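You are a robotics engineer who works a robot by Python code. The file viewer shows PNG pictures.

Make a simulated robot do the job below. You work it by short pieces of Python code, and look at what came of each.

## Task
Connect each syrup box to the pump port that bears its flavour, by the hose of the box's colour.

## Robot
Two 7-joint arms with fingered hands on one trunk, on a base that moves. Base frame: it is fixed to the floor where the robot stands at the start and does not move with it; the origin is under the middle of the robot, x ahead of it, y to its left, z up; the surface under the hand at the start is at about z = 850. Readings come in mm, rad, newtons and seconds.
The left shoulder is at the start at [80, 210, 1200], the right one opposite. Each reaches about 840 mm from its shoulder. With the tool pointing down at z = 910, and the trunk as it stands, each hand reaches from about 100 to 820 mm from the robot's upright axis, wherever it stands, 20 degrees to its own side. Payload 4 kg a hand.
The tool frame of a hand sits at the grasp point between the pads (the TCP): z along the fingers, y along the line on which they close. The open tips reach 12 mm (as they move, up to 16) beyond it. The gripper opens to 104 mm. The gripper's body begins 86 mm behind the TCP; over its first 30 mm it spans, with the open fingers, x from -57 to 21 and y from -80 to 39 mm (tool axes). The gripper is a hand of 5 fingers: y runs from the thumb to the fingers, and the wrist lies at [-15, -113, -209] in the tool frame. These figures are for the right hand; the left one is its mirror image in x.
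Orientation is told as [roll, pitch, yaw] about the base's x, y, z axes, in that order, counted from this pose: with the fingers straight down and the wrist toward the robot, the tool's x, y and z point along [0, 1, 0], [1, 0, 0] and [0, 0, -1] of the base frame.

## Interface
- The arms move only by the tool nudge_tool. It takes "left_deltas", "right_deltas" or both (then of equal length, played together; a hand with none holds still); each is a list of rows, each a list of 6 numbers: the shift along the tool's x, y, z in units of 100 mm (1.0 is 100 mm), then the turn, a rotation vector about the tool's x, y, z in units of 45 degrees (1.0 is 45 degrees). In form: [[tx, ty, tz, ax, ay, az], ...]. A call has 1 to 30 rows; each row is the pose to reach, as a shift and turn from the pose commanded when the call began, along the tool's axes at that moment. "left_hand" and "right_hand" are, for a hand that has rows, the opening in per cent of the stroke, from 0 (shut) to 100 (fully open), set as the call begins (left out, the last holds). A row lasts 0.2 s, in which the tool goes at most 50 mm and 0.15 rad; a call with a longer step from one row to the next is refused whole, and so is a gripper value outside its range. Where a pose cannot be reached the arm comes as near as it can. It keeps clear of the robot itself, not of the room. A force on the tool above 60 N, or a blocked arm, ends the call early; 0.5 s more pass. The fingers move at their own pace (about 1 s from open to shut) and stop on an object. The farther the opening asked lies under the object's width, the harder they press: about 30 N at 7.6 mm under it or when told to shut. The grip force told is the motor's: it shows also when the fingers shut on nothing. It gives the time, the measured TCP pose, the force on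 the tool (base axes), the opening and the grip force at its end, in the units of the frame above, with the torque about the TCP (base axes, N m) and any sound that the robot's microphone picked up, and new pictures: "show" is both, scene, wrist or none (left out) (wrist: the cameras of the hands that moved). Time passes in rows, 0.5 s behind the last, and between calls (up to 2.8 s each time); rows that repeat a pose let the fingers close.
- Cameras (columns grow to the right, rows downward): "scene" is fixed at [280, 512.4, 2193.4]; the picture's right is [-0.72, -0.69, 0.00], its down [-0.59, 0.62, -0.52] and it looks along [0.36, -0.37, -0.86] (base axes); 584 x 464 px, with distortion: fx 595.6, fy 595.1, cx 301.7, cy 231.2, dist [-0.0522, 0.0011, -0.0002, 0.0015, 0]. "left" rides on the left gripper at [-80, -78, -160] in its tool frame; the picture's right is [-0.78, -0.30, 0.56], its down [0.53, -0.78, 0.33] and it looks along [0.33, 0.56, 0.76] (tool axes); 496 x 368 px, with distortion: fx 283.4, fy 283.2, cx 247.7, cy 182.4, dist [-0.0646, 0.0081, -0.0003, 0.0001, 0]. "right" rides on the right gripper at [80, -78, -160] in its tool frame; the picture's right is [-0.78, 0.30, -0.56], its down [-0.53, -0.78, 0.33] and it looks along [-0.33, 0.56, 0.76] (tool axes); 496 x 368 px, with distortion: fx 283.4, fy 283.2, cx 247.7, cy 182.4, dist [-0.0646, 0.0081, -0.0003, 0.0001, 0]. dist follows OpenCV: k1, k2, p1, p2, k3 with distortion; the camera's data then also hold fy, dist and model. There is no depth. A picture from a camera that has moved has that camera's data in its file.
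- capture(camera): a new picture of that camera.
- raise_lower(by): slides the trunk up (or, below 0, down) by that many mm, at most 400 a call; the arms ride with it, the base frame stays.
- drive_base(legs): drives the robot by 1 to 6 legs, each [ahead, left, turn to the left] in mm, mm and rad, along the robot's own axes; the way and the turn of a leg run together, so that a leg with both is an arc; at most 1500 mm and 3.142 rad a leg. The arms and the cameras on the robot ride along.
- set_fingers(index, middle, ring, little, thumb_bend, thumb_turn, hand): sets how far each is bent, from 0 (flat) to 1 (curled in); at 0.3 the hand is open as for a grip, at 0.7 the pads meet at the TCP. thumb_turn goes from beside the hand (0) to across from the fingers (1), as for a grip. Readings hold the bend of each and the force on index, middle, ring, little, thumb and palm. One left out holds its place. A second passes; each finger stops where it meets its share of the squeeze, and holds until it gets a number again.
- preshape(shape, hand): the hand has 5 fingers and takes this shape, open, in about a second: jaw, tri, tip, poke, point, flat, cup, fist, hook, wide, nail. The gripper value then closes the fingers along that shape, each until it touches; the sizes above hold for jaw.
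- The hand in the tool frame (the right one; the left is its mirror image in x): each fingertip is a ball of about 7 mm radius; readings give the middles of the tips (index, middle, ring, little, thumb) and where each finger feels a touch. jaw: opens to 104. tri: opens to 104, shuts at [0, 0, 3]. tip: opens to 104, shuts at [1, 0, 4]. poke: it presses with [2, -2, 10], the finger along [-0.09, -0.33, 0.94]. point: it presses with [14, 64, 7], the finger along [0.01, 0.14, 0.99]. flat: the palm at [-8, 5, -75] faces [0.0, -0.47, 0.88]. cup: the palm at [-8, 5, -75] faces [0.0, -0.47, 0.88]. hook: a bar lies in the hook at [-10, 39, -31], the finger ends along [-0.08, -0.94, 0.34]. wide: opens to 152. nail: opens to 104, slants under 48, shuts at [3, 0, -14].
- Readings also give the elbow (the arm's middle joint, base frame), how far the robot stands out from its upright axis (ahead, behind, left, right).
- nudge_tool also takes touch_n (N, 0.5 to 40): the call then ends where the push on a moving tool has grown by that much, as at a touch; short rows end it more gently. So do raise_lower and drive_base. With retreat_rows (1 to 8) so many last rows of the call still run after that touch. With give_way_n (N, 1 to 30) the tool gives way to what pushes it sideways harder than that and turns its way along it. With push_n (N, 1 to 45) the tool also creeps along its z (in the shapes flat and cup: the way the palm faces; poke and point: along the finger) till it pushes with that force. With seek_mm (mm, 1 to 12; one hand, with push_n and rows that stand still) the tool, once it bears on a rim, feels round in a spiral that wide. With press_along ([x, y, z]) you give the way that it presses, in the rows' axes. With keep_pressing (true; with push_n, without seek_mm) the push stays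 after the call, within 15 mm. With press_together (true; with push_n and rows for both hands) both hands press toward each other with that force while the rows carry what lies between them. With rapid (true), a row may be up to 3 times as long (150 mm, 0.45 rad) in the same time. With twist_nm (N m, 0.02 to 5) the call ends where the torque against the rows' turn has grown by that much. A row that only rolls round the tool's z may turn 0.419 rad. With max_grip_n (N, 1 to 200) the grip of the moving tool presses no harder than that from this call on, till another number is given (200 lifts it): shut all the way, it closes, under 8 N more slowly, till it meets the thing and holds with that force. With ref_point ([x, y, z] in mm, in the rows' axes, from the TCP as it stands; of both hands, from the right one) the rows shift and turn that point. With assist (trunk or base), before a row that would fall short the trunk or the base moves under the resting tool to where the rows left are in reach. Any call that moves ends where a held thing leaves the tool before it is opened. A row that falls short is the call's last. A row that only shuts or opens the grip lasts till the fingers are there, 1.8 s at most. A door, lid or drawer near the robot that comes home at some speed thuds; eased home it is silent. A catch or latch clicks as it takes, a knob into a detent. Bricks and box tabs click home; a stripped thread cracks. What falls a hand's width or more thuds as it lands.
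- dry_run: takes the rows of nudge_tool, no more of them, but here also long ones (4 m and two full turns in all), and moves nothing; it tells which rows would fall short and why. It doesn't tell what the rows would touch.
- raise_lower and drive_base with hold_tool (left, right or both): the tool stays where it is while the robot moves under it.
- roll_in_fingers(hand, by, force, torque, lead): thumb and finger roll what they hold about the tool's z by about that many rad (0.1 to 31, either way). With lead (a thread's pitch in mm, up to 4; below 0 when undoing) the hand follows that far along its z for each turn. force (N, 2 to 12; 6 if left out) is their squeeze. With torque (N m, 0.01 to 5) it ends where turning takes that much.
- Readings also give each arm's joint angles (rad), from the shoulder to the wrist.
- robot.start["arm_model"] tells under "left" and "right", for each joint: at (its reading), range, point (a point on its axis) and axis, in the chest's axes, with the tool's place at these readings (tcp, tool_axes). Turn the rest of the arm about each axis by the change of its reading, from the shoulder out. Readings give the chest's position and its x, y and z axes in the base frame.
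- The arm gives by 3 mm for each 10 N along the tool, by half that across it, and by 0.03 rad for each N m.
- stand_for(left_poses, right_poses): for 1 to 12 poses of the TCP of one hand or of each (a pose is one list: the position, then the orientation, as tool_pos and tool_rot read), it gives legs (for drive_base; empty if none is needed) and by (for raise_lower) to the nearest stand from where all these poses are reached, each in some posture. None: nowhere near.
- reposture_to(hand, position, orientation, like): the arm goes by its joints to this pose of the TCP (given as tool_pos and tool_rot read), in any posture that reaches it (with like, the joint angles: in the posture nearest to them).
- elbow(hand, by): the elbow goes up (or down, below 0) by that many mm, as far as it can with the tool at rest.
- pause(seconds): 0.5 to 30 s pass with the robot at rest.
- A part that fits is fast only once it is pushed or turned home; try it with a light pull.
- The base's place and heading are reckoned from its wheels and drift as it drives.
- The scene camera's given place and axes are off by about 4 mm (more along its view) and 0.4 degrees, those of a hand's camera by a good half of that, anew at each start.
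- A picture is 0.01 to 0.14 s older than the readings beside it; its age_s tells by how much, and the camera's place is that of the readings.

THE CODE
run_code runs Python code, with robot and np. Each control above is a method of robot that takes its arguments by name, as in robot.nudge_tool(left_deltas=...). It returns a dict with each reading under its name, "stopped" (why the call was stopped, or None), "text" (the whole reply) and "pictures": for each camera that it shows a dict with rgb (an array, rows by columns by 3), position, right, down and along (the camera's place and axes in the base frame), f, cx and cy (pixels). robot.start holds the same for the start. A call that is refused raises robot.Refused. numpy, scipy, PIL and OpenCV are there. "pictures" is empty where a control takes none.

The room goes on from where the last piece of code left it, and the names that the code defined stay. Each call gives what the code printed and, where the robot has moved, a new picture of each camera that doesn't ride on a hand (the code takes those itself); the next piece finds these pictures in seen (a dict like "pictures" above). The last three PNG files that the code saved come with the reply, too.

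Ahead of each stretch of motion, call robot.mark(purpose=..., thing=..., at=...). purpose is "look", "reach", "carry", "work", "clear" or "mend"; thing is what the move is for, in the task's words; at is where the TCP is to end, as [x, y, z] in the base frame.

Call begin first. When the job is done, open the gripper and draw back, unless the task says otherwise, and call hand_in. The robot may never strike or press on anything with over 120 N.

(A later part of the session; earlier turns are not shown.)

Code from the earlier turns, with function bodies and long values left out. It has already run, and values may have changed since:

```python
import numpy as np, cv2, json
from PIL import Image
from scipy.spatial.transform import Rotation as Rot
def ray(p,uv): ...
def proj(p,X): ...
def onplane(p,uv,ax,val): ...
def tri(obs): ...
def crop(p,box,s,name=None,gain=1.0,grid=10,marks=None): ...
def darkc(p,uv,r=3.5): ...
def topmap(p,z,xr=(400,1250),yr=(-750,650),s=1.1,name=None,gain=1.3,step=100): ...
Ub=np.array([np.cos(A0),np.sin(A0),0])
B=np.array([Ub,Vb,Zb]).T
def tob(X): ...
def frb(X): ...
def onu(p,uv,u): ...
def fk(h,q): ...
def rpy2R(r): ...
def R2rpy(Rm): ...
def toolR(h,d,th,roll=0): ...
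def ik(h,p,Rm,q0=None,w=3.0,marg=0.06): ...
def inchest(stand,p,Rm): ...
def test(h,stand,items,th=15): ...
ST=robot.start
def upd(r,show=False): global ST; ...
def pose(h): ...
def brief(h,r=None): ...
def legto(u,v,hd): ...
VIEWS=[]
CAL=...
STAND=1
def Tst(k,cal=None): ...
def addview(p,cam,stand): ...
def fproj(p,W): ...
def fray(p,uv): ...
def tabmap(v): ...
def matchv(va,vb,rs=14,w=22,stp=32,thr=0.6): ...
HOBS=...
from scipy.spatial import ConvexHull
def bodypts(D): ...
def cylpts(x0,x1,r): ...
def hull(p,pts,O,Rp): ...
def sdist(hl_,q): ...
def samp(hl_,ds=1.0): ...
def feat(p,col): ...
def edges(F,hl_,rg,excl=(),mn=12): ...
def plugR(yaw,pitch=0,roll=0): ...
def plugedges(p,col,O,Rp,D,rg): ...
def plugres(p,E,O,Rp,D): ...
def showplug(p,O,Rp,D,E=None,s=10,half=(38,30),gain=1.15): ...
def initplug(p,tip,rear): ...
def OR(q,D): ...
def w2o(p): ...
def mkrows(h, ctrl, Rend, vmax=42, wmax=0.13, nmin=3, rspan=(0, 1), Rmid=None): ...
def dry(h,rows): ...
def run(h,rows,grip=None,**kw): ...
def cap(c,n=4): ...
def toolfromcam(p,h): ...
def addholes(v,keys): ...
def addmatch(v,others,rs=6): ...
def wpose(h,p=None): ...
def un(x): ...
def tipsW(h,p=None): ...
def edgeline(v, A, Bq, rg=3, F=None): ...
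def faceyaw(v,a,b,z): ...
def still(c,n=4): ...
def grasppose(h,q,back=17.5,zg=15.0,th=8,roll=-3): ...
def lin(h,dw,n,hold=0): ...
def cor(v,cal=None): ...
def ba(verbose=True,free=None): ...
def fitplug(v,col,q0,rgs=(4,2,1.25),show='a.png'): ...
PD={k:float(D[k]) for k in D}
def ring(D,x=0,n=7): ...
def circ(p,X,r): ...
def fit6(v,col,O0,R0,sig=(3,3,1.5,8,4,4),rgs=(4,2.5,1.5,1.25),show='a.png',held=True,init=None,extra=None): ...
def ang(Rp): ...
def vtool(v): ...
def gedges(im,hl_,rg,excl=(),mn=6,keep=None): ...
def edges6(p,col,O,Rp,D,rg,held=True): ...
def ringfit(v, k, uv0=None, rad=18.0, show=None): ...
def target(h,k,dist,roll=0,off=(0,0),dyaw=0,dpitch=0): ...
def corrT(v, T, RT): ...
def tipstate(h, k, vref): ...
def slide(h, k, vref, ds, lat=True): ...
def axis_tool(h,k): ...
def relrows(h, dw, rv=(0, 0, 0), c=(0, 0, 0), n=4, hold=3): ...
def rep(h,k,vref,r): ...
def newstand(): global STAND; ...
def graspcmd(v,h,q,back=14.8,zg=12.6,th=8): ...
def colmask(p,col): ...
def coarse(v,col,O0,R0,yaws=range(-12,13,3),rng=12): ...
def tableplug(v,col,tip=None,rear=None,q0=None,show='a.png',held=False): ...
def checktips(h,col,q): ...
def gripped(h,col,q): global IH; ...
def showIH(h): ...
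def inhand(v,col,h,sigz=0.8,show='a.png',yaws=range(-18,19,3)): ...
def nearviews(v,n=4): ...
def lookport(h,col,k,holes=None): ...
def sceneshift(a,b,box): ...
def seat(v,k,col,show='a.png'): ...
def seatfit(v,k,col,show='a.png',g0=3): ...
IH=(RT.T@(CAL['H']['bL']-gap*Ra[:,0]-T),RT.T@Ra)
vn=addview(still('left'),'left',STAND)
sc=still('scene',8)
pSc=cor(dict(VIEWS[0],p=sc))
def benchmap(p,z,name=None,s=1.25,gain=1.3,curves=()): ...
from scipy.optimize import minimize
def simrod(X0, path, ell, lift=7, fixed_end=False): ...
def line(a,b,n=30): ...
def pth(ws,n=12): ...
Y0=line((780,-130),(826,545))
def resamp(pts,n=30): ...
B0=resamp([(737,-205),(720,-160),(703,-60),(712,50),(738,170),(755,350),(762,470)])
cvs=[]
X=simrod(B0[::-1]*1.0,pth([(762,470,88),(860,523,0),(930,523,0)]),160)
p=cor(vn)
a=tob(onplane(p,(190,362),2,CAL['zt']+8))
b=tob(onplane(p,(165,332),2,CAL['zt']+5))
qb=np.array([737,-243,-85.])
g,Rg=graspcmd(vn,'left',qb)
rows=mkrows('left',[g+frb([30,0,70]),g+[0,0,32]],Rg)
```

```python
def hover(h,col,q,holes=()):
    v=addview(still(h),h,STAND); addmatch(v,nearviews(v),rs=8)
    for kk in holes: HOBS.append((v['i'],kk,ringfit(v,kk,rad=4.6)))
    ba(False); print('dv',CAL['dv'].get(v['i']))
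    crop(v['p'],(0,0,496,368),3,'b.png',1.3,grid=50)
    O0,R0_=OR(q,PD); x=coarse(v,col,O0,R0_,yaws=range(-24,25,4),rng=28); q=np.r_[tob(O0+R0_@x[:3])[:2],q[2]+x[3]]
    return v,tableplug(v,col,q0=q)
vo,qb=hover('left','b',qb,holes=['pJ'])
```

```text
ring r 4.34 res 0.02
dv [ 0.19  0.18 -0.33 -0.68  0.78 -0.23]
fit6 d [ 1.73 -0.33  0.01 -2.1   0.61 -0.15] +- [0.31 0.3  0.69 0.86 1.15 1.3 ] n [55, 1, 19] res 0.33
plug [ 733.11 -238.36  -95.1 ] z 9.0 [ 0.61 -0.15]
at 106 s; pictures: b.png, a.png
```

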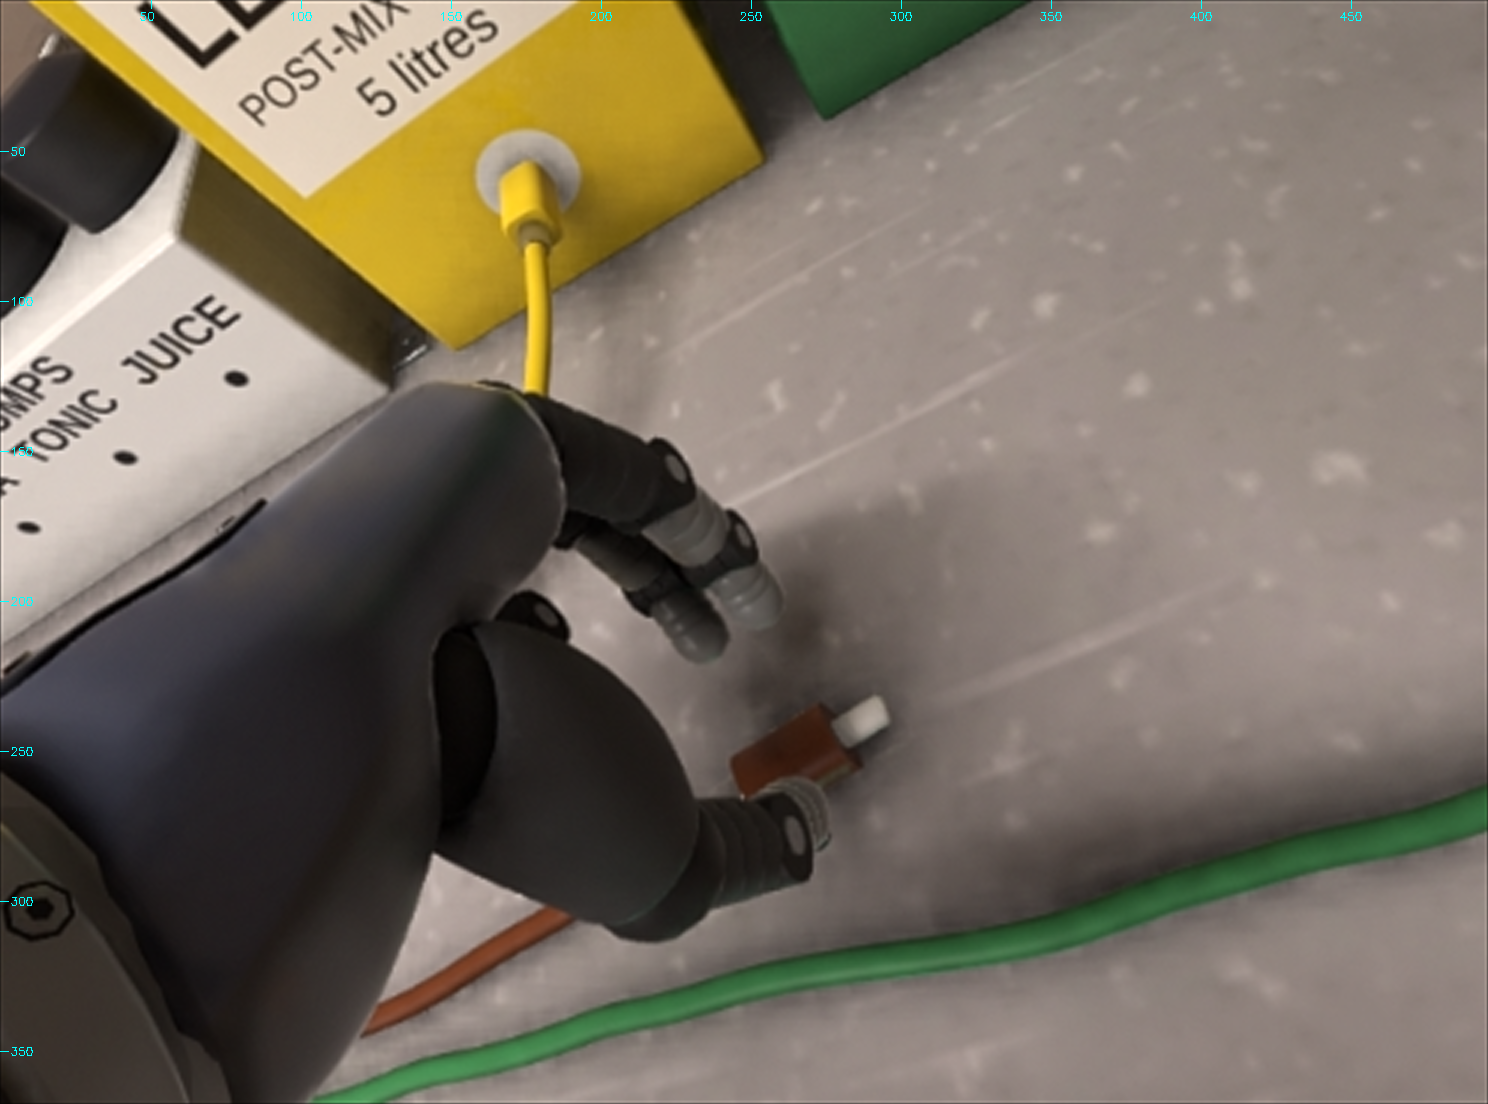

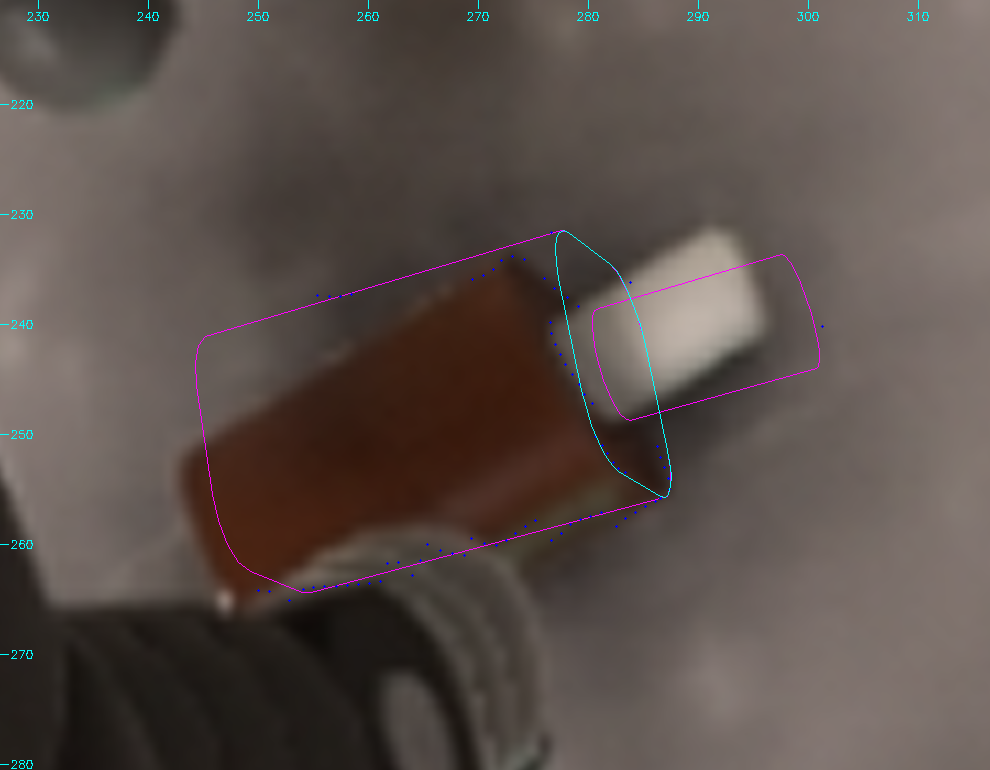

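```python
def thumbpoly(h,closed):
    q=np.array([(140,205),(200,215),(232,250),(250,243),(266,247),(272,258),(266,280),(215,302),(140,285)] if closed else [(140,205),(200,215),(235,262),(254,258),(266,255),(278,264),(278,295),(215,315),(140,285)],float)
    if h=='right': q[:,0]=495.4-q[:,0]
    return q[ConvexHull(q).vertices] if False else q
def vismask(v):
    m=np.ones(v['p']['rgb'].shape[:2],np.float32)
    if v['cam']!='scene': cv2.fillPoly(m,[thumbpoly(v['cam'],ST[v['cam']+'_finger_gap']<22).round().astype(np.int32)],0)
    return m
def coarse(v,col,O0,R0,yaws=range(-12,13,3),rng=12):
    p=cor(v); M=(2*colmask(p,col)-1)*vismask(v); best=None; c=fproj(p,O0-13*R0[:,0]); w=45; x0,y0=int(c[0])-w,int(c[1])-w
    Mp=cv2.copyMakeBorder(M,100,100,100,100,cv2.BORDER_CONSTANT)[y0-rng+100:y0+2*w+rng+100,x0-rng+100:x0+2*w+rng+100]
    for a in yaws:
        Rp=R0@Rot.from_euler('z',a,degrees=True).as_matrix(); O=O0-13*R0[:,0]+13*Rp[:,0]
        t=np.zeros((2*w,2*w),np.float32); cv2.fillConvexPoly(t,((hull(p,bodypts(PD),O,Rp)-[x0,y0])*16).round().astype(np.int32),1,shift=4)
        cv2.fillConvexPoly(t,((hull(p,cylpts(0,PD['pl'],PD['pr']),O,Rp)-[x0,y0])*16).round().astype(np.int32),0,shift=4)
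        t=2*t-cv2.dilate(t,np.ones((7,7)))
        m=cv2.matchTemplate(Mp,t,cv2.TM_CCORR); y,x=np.unravel_index(m.argmax(),m.shape)
        if best is None or m[y,x]>best[0]: best=(m[y,x],a,x-rng,y-rng,O)
    _,a,dx,dy,O=best; o,d=ray(p,fproj(p,O)+[dx,dy]); n=R0[:,2]; O=o+d*((O-o)@n)/(d@n)
    return np.r_[R0.T@(O-O0),a,0,0]
_e6=edges6; CURV=[None]
def edges6(p,col,O,Rp,D,rg,held=True):
    E=_e6(p,col,O,Rp,D,rg,False); m=cv2.erode(vismask(CURV[0]),np.ones((3,3)))
    return tuple(e[m[np.clip(e[:,1].round().astype(int),0,m.shape[0]-1),np.clip(e[:,0].round().astype(int),0,m.shape[1]-1)]>0] if len(e) else e for e in E)
_f6=fit6
def fit6(v,*a,**k): CURV[0]=v; return _f6(v,*a,**k)
qb=tableplug(vo,'b',q0=np.array([733,-237,-82.]))
```

```text
fit6 d [-0.68  0.34 -0.24  3.18  0.28  0.49] +- [0.2  0.26 0.64 0.51 0.87 1.27] n [62, 37, 12] res 0.13
plug [ 733.24 -236.28  -78.82] z 8.7 [0.28 0.49]
at 106 s; pictures: a.png
```

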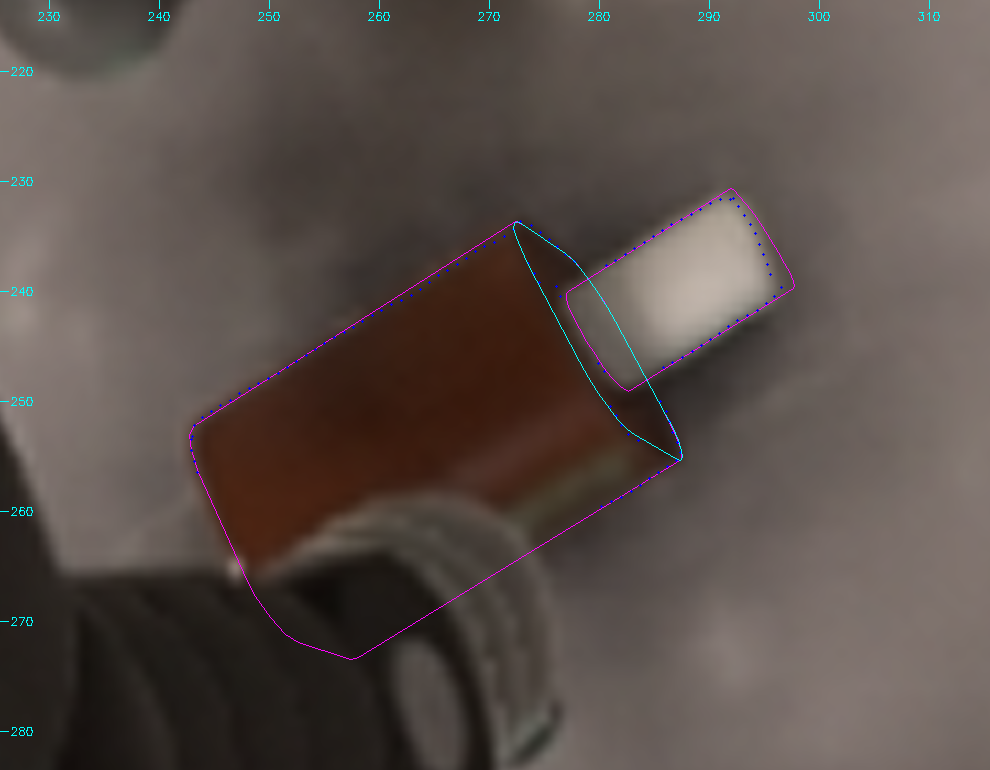

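```python
def descend(h,v,q,col):
    g,Rg=graspcmd(v,h,q,back=15.0,zg=12.4); g=g+0.8*Rg[:,1]
    r=run(h,mkrows(h,[g+[0,0,22],g+[0,0,10],g],Rg,vmax=12,wmax=0.1,rspan=(0,0.6)),grip=30); print(r.get(h+'_touch'),'err',tob(wpose(h)[0]-g))
descend('left',vo,qb,'b')
vp,qb=checktips('left','b',qb)
```

```text
left t 107.7 pos [ 693.  -336.   863.5] bench [ 737.42 -222.17  863.5 ] rot [-0.144, -0.003, 0.038] F [ 0.92 -0.66  1.7 ] gap 32.8 grip 0.0
   q [-0.803, -0.007, -0.031, 1.843, -0.571, -1.489, 1.248] elbow [477.6   48.75 971.8 ] ff [0.1, 2.0, 0.0, 0.1, 0.1, 0.0]
   tips [[-8.9, 22.2, 4.4], [9.0, 23.6, 2.6], [24.6, -7.1, -54.8], [36.2, -8.0, -61.1], [0.0, -23.2, 2.9]]
   MSG ["left joints allow a turn about the tool's z of: [4.887, -0.873]"]
[None, [13.2, 21.6, 11.1], None, None, None] err [ 0.45 -0.2  -1.35]
fit6 d [ 0.2  -0.59  0.19  1.01  2.61 -0.42] +- [0.18 0.27 0.57 0.4  0.74 1.2 ] n [105, 38, 24] res 0.18
plug [ 732.7  -236.59  -77.81] z 9.2 [ 2.61 -0.42]
tips in plug frame [[-5.0, 24.0, -0.5], [-22.9, 25.7, -1.3], [-14.9, -21.2, -0.4]]
at 108 s; pictures: scene, a.png
```

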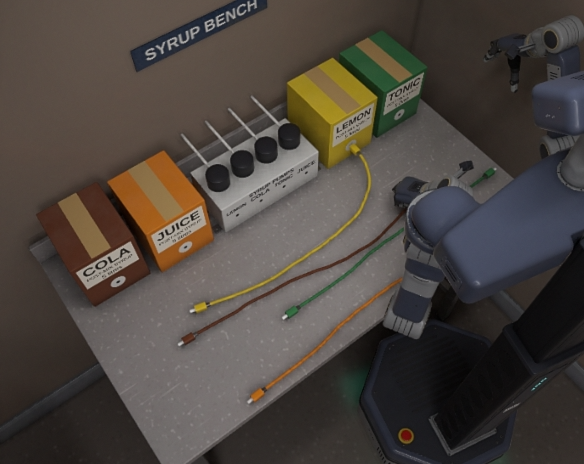

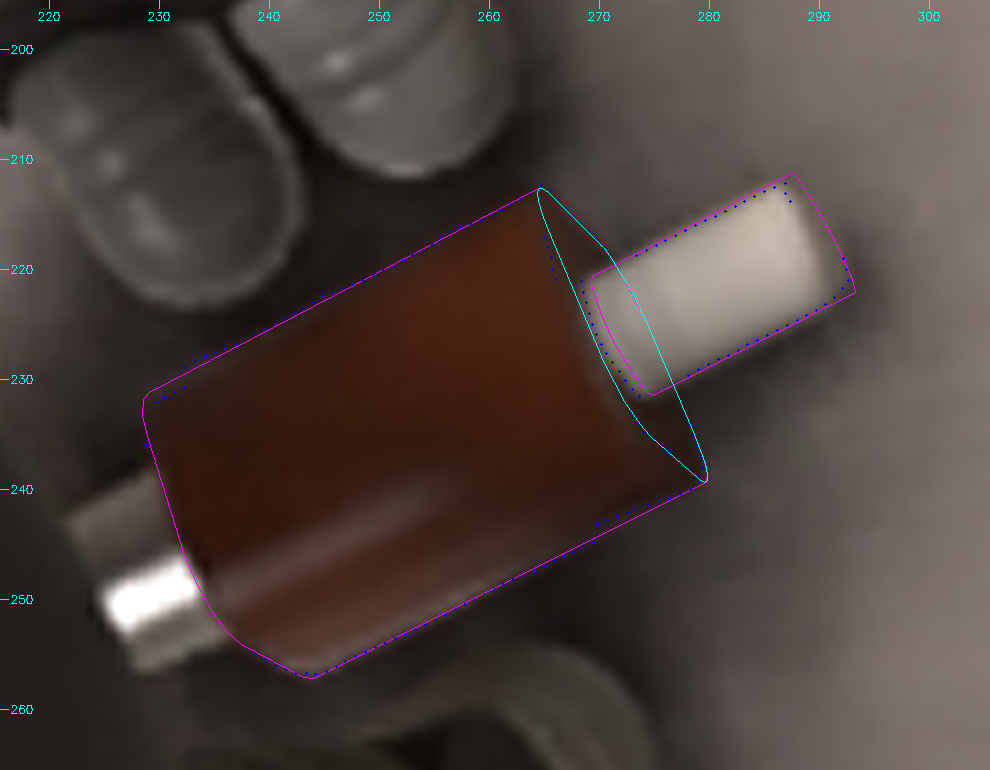

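```python
r=run('left',lin('left',[0,0,1.1],1,hold=6),grip=10.5); print(r.get('left_touch'))
```

```text
left t 109.5 pos [ 692.8 -336.2  864. ] bench [ 737.25 -222.4   864.  ] rot [-0.143, -0.004, 0.035] F [ 0.02 -0.1  -0.2 ] gap 16.1 grip 22.8
   q [-0.803, -0.005, -0.031, 1.843, -0.571, -1.491, 1.246] elbow [477.6   48.75 971.8 ] ff [10.3, 10.1, 0.0, 0.0, 20.3, 0.1]
   tips [[-8.9, 15.8, 3.9], [9.2, 14.8, 2.8], [25.0, -4.4, -65.3], [37.0, -6.1, -69.6], [-0.6, -11.7, 1.0]]
   MSG ["left joints allow a turn about the tool's z of: [4.887, -0.873]"]
[[-8.7, 11.5, 3.1], [9.6, 12.0, 3.4], None, None, [-1.9, -7.5, 2.4]]
at 109 s; pictures: scene
```

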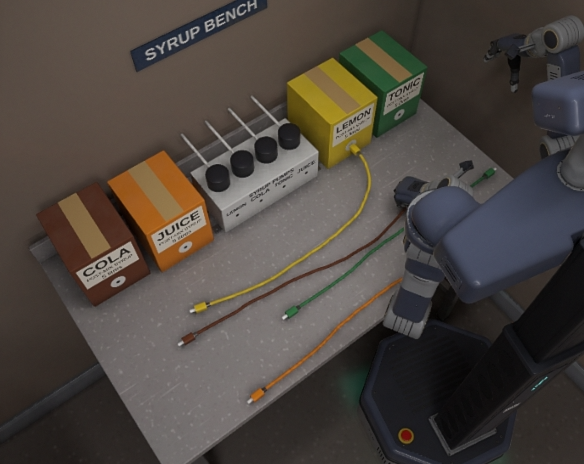

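```python
def gripped(h,col,q):
    global IH
    v=addview(still(h),h,STAND); O0,R0_=OR(q,PD)
    O,Rp=fit6(v,col,O0,R0_,sig=(8,8,0.5,20,0.4,1),init=coarse(v,col,O0,R0_,yaws=range(-15,16,3)),rgs=(2.5,1.5,1.25))
    tp,Rt=vtool(v); IH=(Rt.T@(O-tp),Rt.T@Rp); showIH(h); return v
vq=gripped('left','b',qb)
tp,Rt=wpose('left')
T,RT=corrT(vq,*target('left','pC',-22,0)); dry('left',mkrows('left',[tp+[0,0,90],frb([850,-60,950]),T-60*Ub,T],RT,rspan=(0.1,0.8)))
```

```text
fit6 d [ 0.78  3.42 -0.02 -1.85 -0.   -0.06] +- [0.18 0.24 0.48 0.37 0.39 0.95] n [66, 43, 18] res 0.18
in hand: front [-12.91   1.71   6.85] yaw to thumb 0.6 lean 8.3
touch in plug [[-4.8, 9.7, 3.1], [-22.9, 10.0, 0.2], [-11.4, -9.3, 2.8]]
16 rows; dry: every row is in reach
left fingertips at the last pose, as now bent (base frame): [[971.0, -29.0, 904.0], [953.0, -26.0, 902.0], [925.0, -43.0, 966.0], [913.0, -42.0, 970.0], [959.0, -54.0, 905.0]]
at 109 s; pictures: scene, a.png
```

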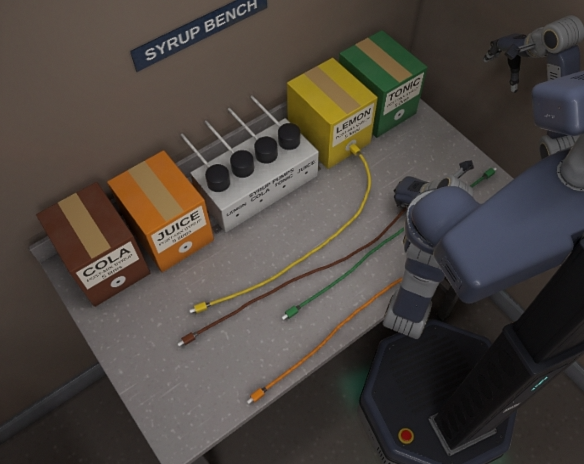

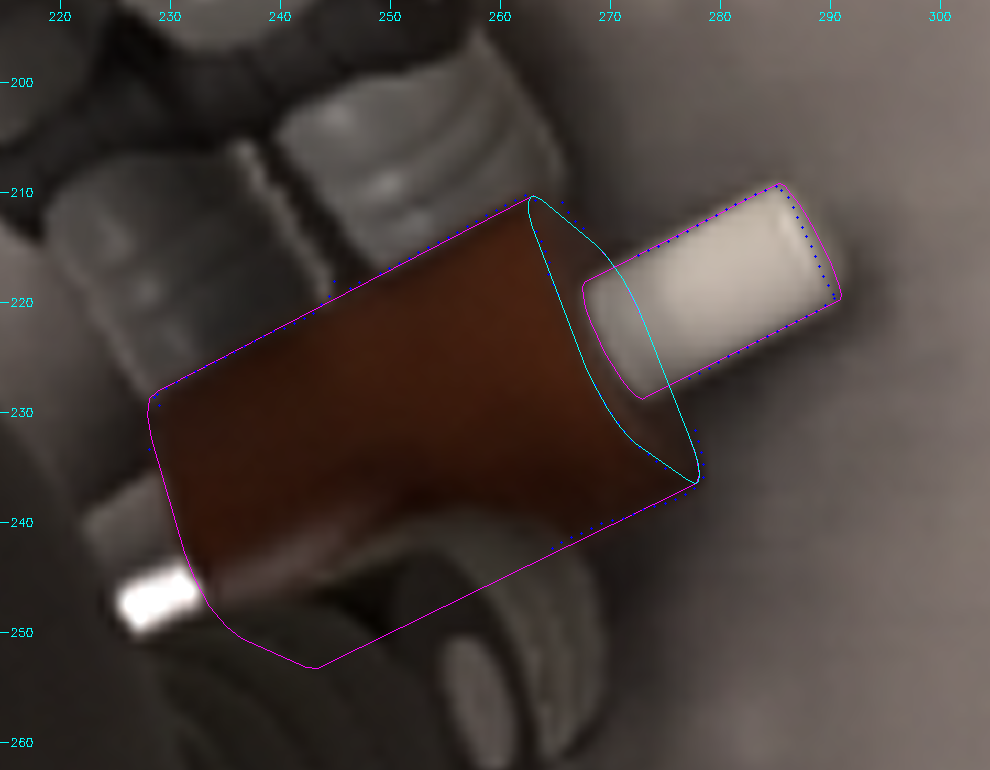

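```python
def gripped(h,col,q,v=None):
    global IH
    v=v or addview(still(h),h,STAND); addmatch(v,nearviews(v),rs=6); ba(False); print('dv',CAL['dv'].get(v['i'])); O0,R0_=OR(q,PD)
    O,Rp=fit6(v,col,O0,R0_,sig=(8,8,0.5,20,0.4,1),init=coarse(v,col,O0,R0_,yaws=range(-15,16,3)),rgs=(2.5,1.5,1.25))
    tp,Rt=vtool(v); IH=(Rt.T@(O-tp),Rt.T@Rp); showIH(h); return v
gripped('left','b',qb,vq)
tp,Rt=wpose('left')
T,RT=corrT(vq,*target('left','pC',55,0))
rows=mkrows('left',[tp+[0,0,70],frb([850,-120,945]),T+frb([-15,-60,15]),T],RT,rspan=(0.12,1.0),vmax=32); dry('left',rows)
robot.mark(purpose='carry',thing='right plug of the brown hose, to the COLA pump port',at=w2o(target('left','pC',-9,0)[0]).round().tolist())
r=run('left',rows); print(r.get('left_touch'))
```

```text
dv [ 0.05  0.68 -0.26 -0.06  1.32  1.74]
fit6 d [-0.23  3.09 -0.04 -1.7   0.   -0.05] +- [0.17 0.24 0.48 0.37 0.38 0.95] n [67, 43, 19] res 0.17
in hand: front [-13.01   1.47   6.44] yaw to thumb 0.6 lean 8.3
touch in plug [[-4.8, 10.0, 2.7], [-22.9, 10.3, -0.3], [-11.5, -9.1, 2.4]]
15 rows; dry: every row is in reach
left fingertips at the last pose, as now bent (base frame): [[895.0, -18.0, 904.0], [877.0, -16.0, 902.0], [849.0, -33.0, 966.0], [836.0, -32.0, 970.0], [883.0, -44.0, 905.0]]
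left t 113.5 pos [884.  -31.  904.4] bench [877.78 109.2  904.4 ] rot [-0.147, -0.01, 1.434] F [ 0.61  0.6  -0.4 ] gap 16.9 grip 23.2
   q [-0.26, 0.356, 0.487, 1.625, -0.838, -1.731, 1.424] elbow [559.94 -20.8  983.9 ] ff [9.3, 8.9, 0.1, 0.0, 18.4, 0.0]
   tips [[-8.0, 14.2, 3.3], [7.8, 15.3, 3.0], [25.3, -5.3, -65.1], [37.0, -6.1, -69.6], [-0.6, -12.5, 1.7]]
   MSG ["left joints allow a turn about the tool's z of: [5.061, -2.269]"]
[[-7.9, 10.0, 2.8], [8.5, 10.1, 2.0], None, None, [-0.7, -7.7, 2.2]]
at 114 s; pictures: scene, a.png
```

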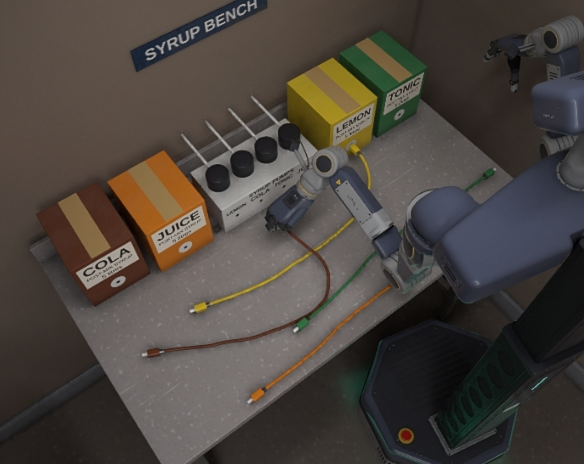

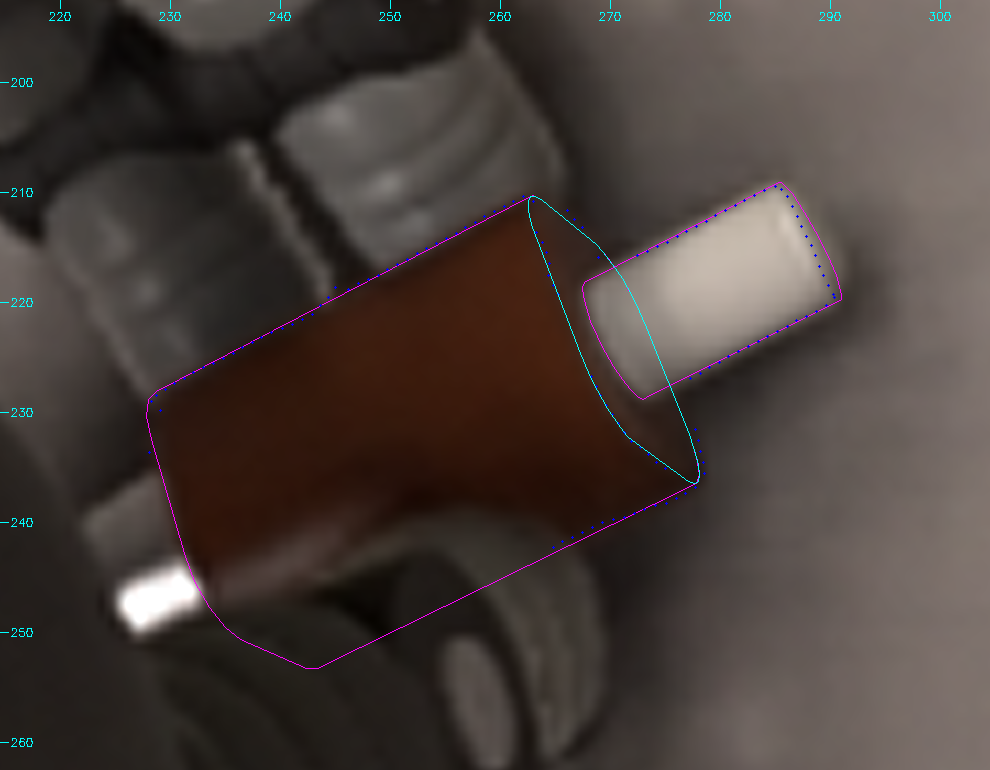

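```python
vr,IH2=lookport('left','b','pC',holes=['pC','pT','pL'])
```

```text
ring r 4.81 res 0.12
pC hole pred [367.72 173.48] seen [367.37 173.83]
ring r 4.74 res 0.08
pT hole pred [445.04 290.76] seen [444.48 291.06]
ring r 5.72 res 0.09
pL hole pred [316.77  99.17] seen [316.35  99.51]
dv [-0.89 -1.26  0.04 -0.95  1.65 -2.41] hole [956.82 109.86 900.73]
fit6 d [ 0.   -0.66  0.41  0.27 -0.86 -1.8 ] +- [0.2  0.32 0.65 0.45 0.61 2.02] n [77, 34, 25] res 0.17
plug angles [ 0.94 -1.03 -1.43] tip [-55.79   0.03  -0.51]
at 114 s; pictures: b.png, a.png
```

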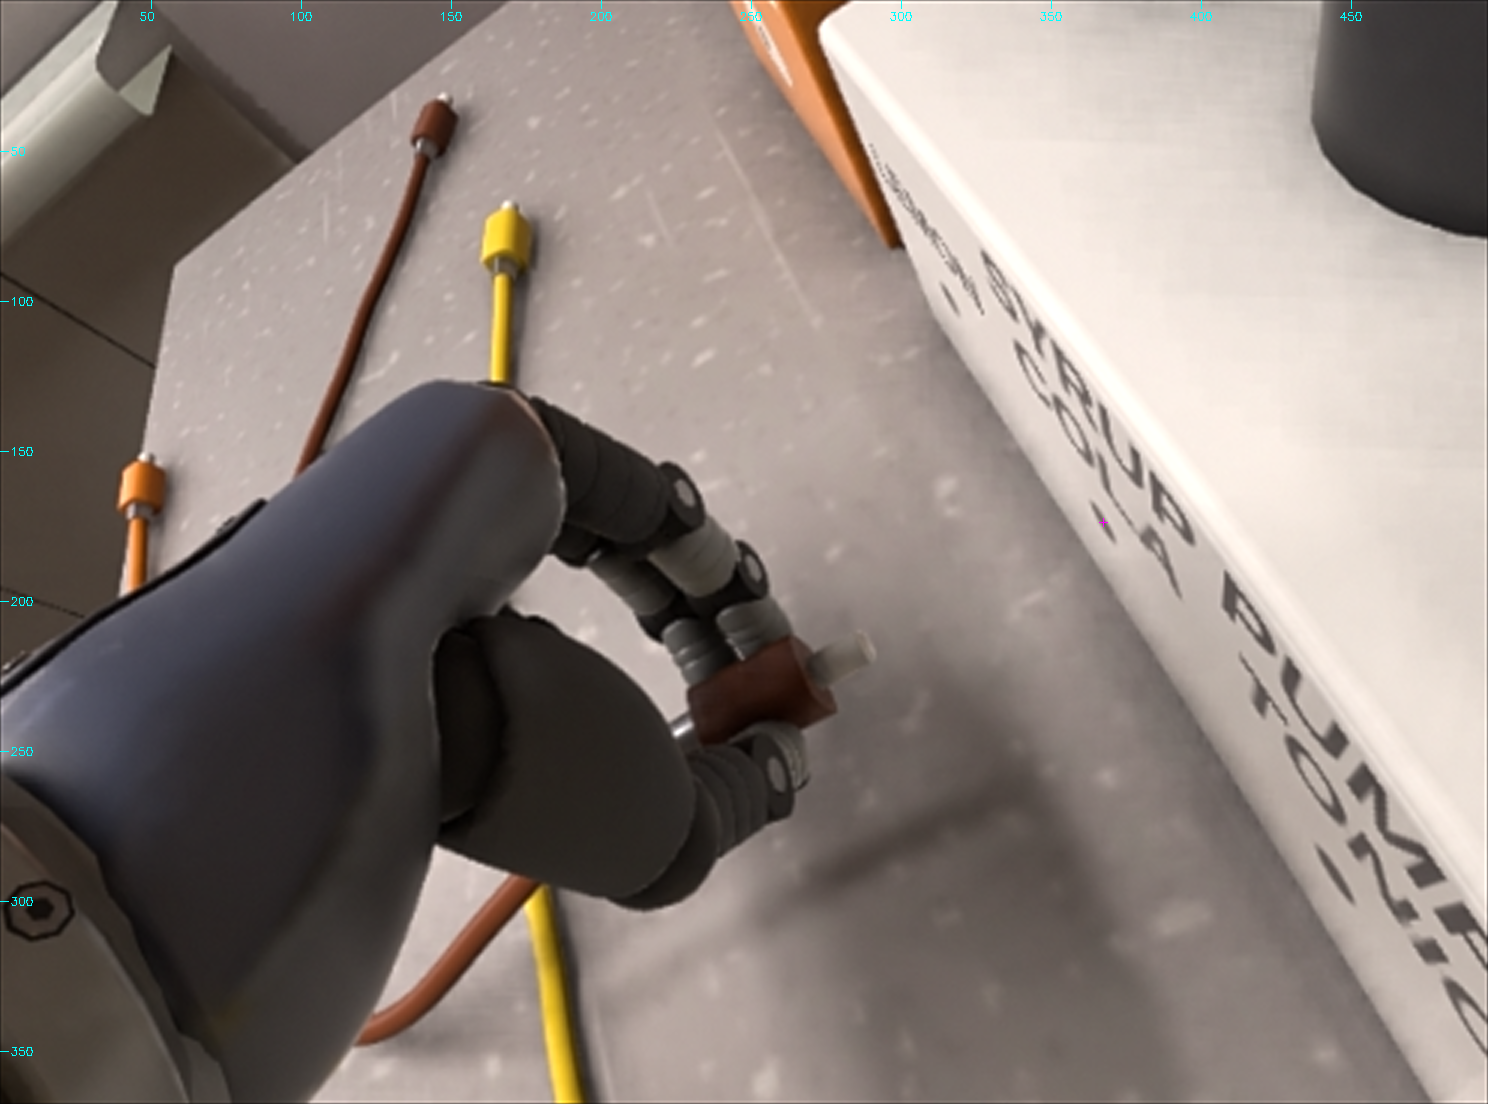

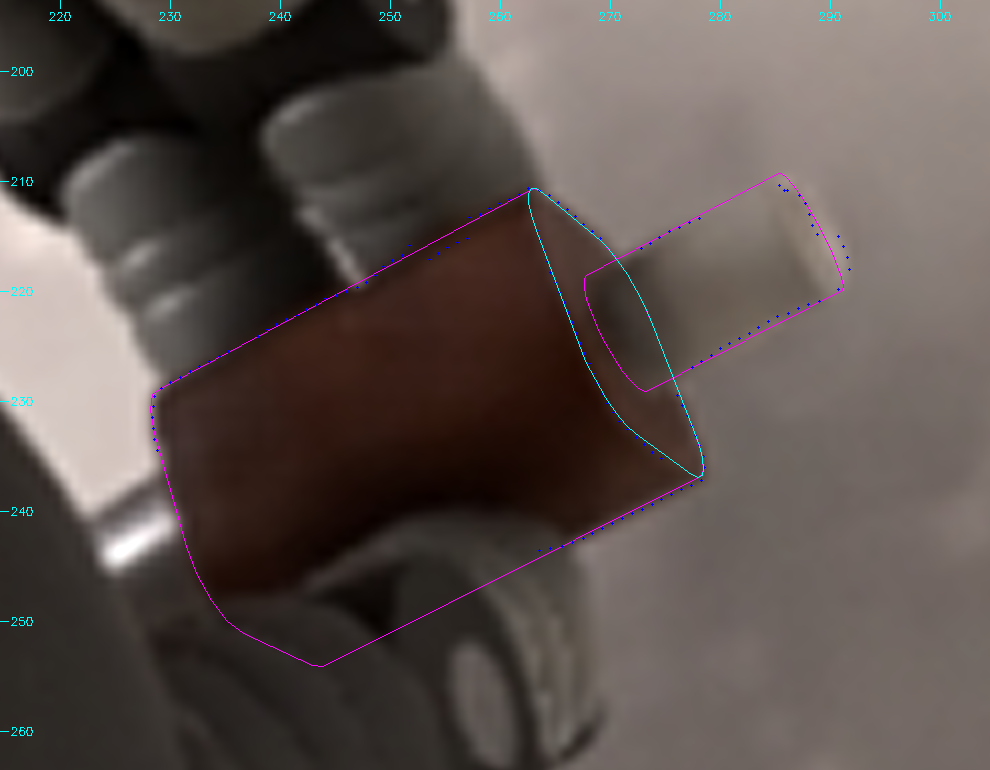

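```python
IH=IH2
robot.mark(purpose='work',thing='push the brown hose into the COLA pump port',at=w2o(target('left','pC',-9,0)[0]).round().tolist())
T,RT=corrT(vr,*target('left','pC',6,0))
r=run('left',mkrows('left',[T-25*Ub,T],RT,vmax=15,rspan=(0,0.7))); rep('left','pC',vr,r)
r=run('left',slide('left','pC',vr,[-5,-3.5,-2,0,2,4,4,4])); rep('left','pC',vr,r)
ims=[crop(still('left',2),(180,170,300,290),5,gain=1.6)]
if tob(r['left_mean force'])[0]>-5:
    for d in (3,3,4):
        r=run('left',relrows('left',[d,0,0],n=2,hold=2)); rep('left','pC',vr,r); ims.append(crop(still('left',2),(180,170,300,290),5,gain=1.6))
Image.fromarray(np.vstack([np.hstack(ims[:2]),np.hstack(ims[2:])]) if len(ims)==4 else ims[0]).save('a.png')
```

```text
left t 115.2 pos [933.5 -39.8 906.3] bench [928.05 108.34 906.3 ] rot [-0.129, -0.028, 1.428] F [ 0.71  0.01 -0.4 ] gap 15.6 grip 20.5
   q [-0.19, 0.525, 0.464, 1.408, -0.908, -1.676, 1.421] elbow [605.24 -37.45 997.8 ] ff [7.9, 9.2, 0.1, 0.0, 17.4, 0.0]
   tips [[-8.8, 14.4, 3.9], [9.6, 14.1, 2.3], [25.3, -5.3, -65.1], [37.0, -6.1, -69.6], [-0.6, -12.5, 1.7]]
   MSG ["left joints allow a turn about the tool's z of: [4.887, -1.92]"]
   touch [[-8.9, 9.4, 3.0], [8.6, 10.1, 3.1], [0.2, -7.8, 1.8]] Fmean None M [-0.03 -0.02 -0.01] tip [-7.86 -1.01  2.25]
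left t 117.3 pos [943.  -39.2 903.8] bench [937.33 110.44 903.8 ] rot [-0.128, -0.027, 1.432] F [-3.96  0.68 -0.4 ] gap 15.0 grip 17.8
   q [-0.173, 0.559, 0.463, 1.351, -0.916, -1.655, 1.431] elbow [ 612.12  -33.   1007.4 ] ff [8.6, 9.5, 0.0, 0.0, 16.3, 0.0]
   tips [[-7.7, 14.1, 3.3], [8.0, 13.2, 2.9], [25.3, -5.3, -65.1], [37.0, -6.1, -69.6], [-0.6, -12.5, 1.7]]
   MSG ["left joints allow a turn about the tool's z of: [4.712, -1.745]"]
   touch [[-8.6, 10.1, 3.6], [7.9, 9.0, 2.6], [-0.6, -8.0, 1.4]] Fmean [-3.68  1.5  -0.18] M [-0.01  0.03  0.05] tip [3.2  0.67 0.11]
left t 118.3 pos [946.6 -39.6 904. ] bench [940.95 110.61 904.  ] rot [-0.126, -0.027, 1.432] F [-5.38  1.37 -0.2 ] gap 15.3 grip 18.2
   q [-0.166, 0.571, 0.461, 1.333, -0.92, -1.651, 1.433] elbow [ 619.64  -35.04 1005.5 ] ff [8.3, 8.5, 0.0, 0.1, 14.8, 0.0]
   tips [[-9.2, 13.8, 3.7], [8.0, 13.2, 2.9], [25.3, -5.3, -65.1], [37.0, -6.1, -69.6], [-0.6, -12.5, 1.7]]
   MSG ["left joints allow a turn about the tool's z of: [4.712, -1.745]"]
   touch [[-9.5, 10.2, 3.8], [8.6, 8.2, 3.1], [0.6, -8.3, 1.3]] Fmean [-4.79  1.86 -0.65] M [0.01 0.01 0.05] tip [ 6.25  1.76 -0.74]
left t 119.3 pos [948.5 -39.3 903.8] bench [942.78 111.21 903.8 ] rot [-0.122, -0.028, 1.434] F [-7.67  3.02  0.9 ] gap 15.3 grip 18.8
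   q [-0.164, 0.578, 0.461, 1.319, -0.922, -1.649, 1.436] elbow [ 620.53  -34.9  1010.9 ] ff [9.1, 9.0, 0.0, 0.0, 14.6, 0.0]
   tips [[-8.8, 14.4, 2.5], [8.0, 13.2, 2.9], [25.3, -5.3, -65.1], [37.0, -6.1, -69.6], [-0.6, -12.5, 1.7]]
   MSG ["left joints allow a turn about the tool's z of: [4.712, -1.745]"]
   touch [[-9.2, 9.6, 2.7], [8.0, 10.5, 3.7], [-0.3, -8.4, 1.4]] Fmean [-8.41  2.72 -0.03] M [0.01 0.02 0.09] tip [ 7.47  1.31 -1.75]
left t 120.1 pos [951.  -39.6 903.7] bench [945.29 111.31 903.7 ] rot [-0.121, -0.029, 1.437] F [-11.47   2.72   0.7 ] gap 15.2 grip 17.7
   q [-0.157, 0.588, 0.459, 1.302, -0.925, -1.646, 1.438] elbow [ 621.83  -35.4  1008.2 ] ff [8.5, 9.4, 0.1, 0.0, 15.1, 0.0]
   tips [[-8.8, 14.4, 2.5], [8.5, 14.3, 3.6], [25.3, -5.3, -65.1], [37.0, -6.1, -69.6], [0.7, -13.3, 1.5]]
   MSG ["left joints allow a turn about the tool's z of: [4.712, -1.745]"]
   touch [[-8.9, 10.5, 2.9], [8.6, 10.5, 3.1], [0.8, -8.4, 2.3]] Fmean [-10.96   2.75   0.88] M [0.   0.05 0.08] tip [9.82 0.92 0.34]
at 120 s; pictures: scene, a.png
```

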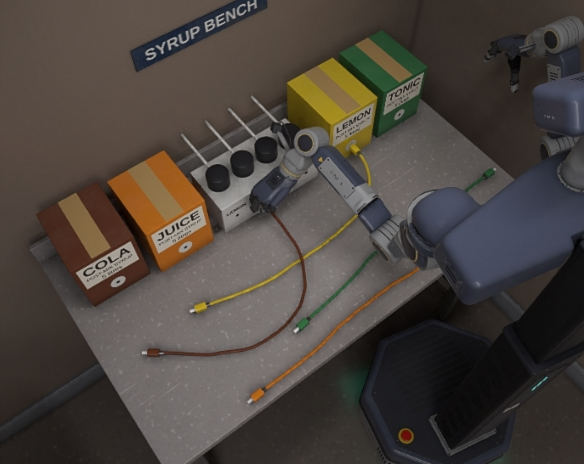

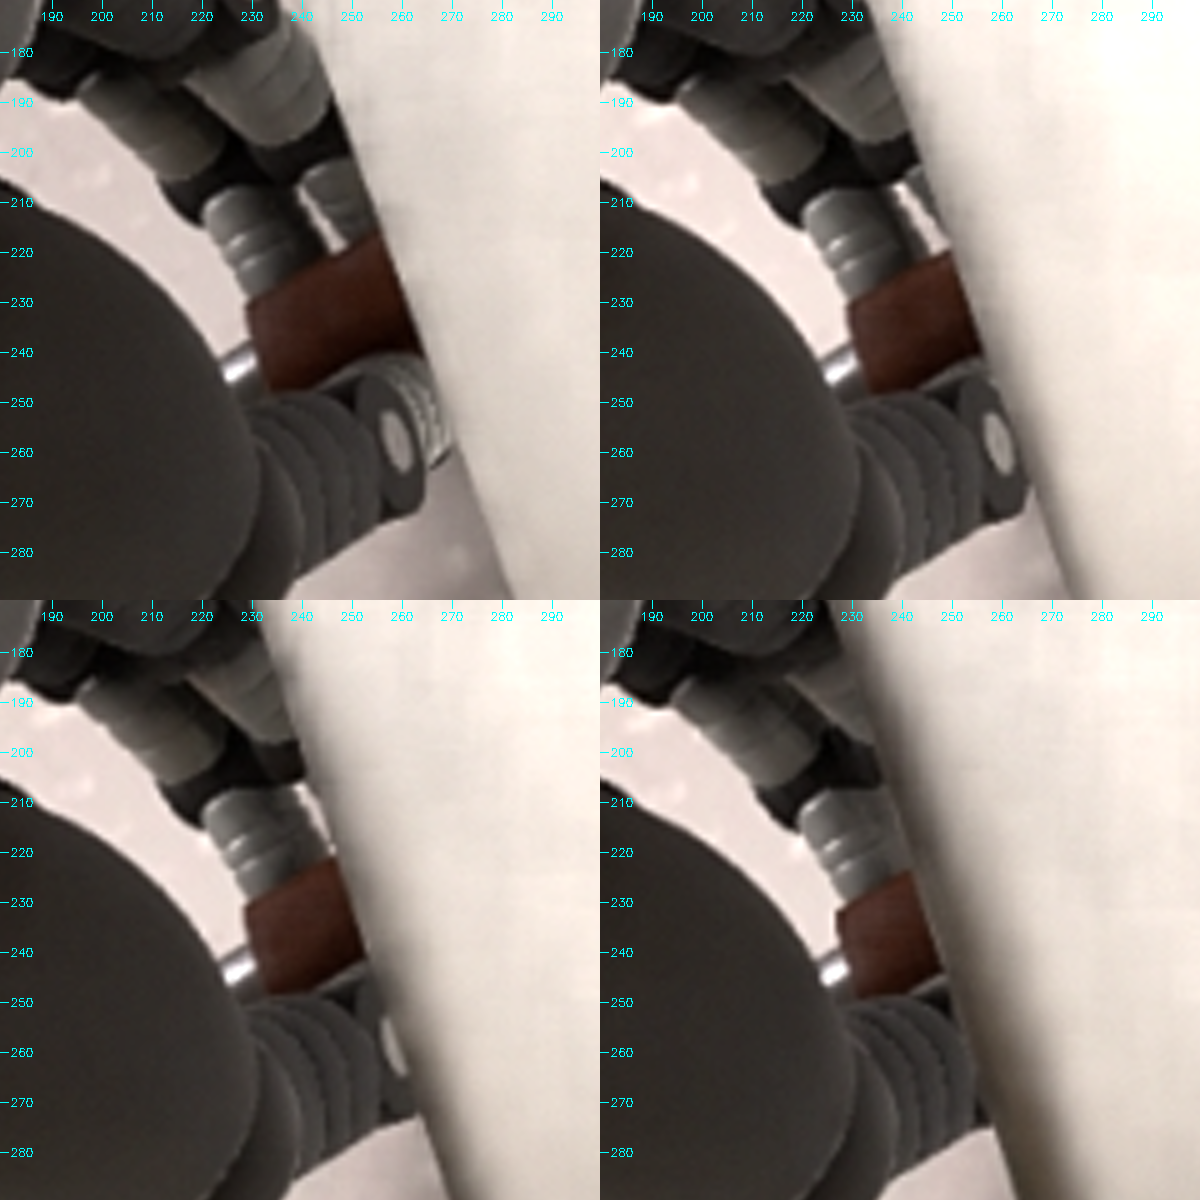

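```python
ims=[]
r=run('left',relrows('left',[2,1.0,0.3],n=3,hold=3),grip=6.5); rep('left','pC',vr,r); ims.append(crop(still('left',2),(180,170,300,290),5,gain=1.6))
for d in (4,4):
    r=run('left',relrows('left',[d,0,0],n=3,hold=2)); rep('left','pC',vr,r); ims.append(crop(still('left',2),(180,170,300,290),5,gain=1.6))
Image.fromarray(np.hstack(ims)).save('a.png')
```

```text
left t 121.9 pos [952.8 -40.3 904.1] bench [947.18 110.9  904.1 ] rot [-0.122, -0.029, 1.434] F [-10.96   2.7    1.  ] gap 13.6 grip 26.6
   q [-0.154, 0.593, 0.459, 1.297, -0.925, -1.641, 1.438] elbow [ 626.02  -35.64 1015.1 ] ff [17.4, 11.5, 0.1, 0.0, 23.2, 0.0]
   tips [[-8.8, 14.4, 2.5], [8.4, 11.9, 2.9], [25.3, -5.3, -65.1], [37.0, -6.1, -69.6], [0.3, -11.9, 1.8]]
   MSG ["left joints allow a turn about the tool's z of: [4.538, -1.745]"]
   touch [[-9.1, 9.5, 4.6], [8.7, 9.3, 2.9], [-0.6, -9.1, 1.9]] Fmean [-10.28   2.22   0.96] M [-0.05 -0.06  0.08] tip [13.16  1.71 -0.42]
left t 123.3 pos [953.1 -39.2 904.6] bench [947.3  112.03 904.6 ] rot [-0.12, -0.027, 1.445] F [-17.92   0.57   1.  ] gap 12.7 grip 24.5
   q [-0.148, 0.606, 0.459, 1.276, -0.932, -1.641, 1.449] elbow [ 628.6   -35.33 1011.5 ] ff [23.2, 12.0, 0.0, 0.1, 22.8, 0.0]
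   tips [[-9.2, 13.0, 3.2], [8.1, 13.7, 2.5], [25.3, -5.3, -65.1], [37.0, -6.1, -69.6], [1.2, -12.7, 1.9]]
   MSG ["left joints allow a turn about the tool's z of: [4.538, -1.745]", 'heard: snap']
   touch [[-8.6, 10.3, 4.4], [7.7, 9.0, 3.7], [0.3, -9.6, 2.0]] Fmean [-16.77   0.72   0.39] M [ 0.01 -0.13  0.26] tip [13.66  2.65 -1.32]
left t 124.5 pos [955.2 -40.4 903.3] bench [949.57 111.18 903.3 ] rot [-0.122, -0.032, 1.45] F [-22.49  -0.56   1.8 ] gap 12.9 grip 24.8
   q [-0.143, 0.616, 0.457, 1.257, -0.937, -1.639, 1.457] elbow [ 630.98  -37.58 1012.7 ] ff [27.2, 11.1, 0.0, 0.0, 22.2, 0.0]
   tips [[-6.3, 13.3, 3.0], [10.6, 13.8, 2.5], [25.3, -5.3, -65.1], [37.0, -6.1, -69.6], [2.9, -13.2, 1.9]]
   MSG ["left joints allow a turn about the tool's z of: [4.538, -1.745]"]
   touch [[-6.8, 11.0, 2.7], [10.8, 9.6, 3.3], [1.8, -7.6, 2.4]] Fmean [-22.9   -0.32   1.59] M [ 0.1  -0.13  0.28] tip [15.36  1.63 -1.29]
at 124 s; pictures: scene, a.png
```

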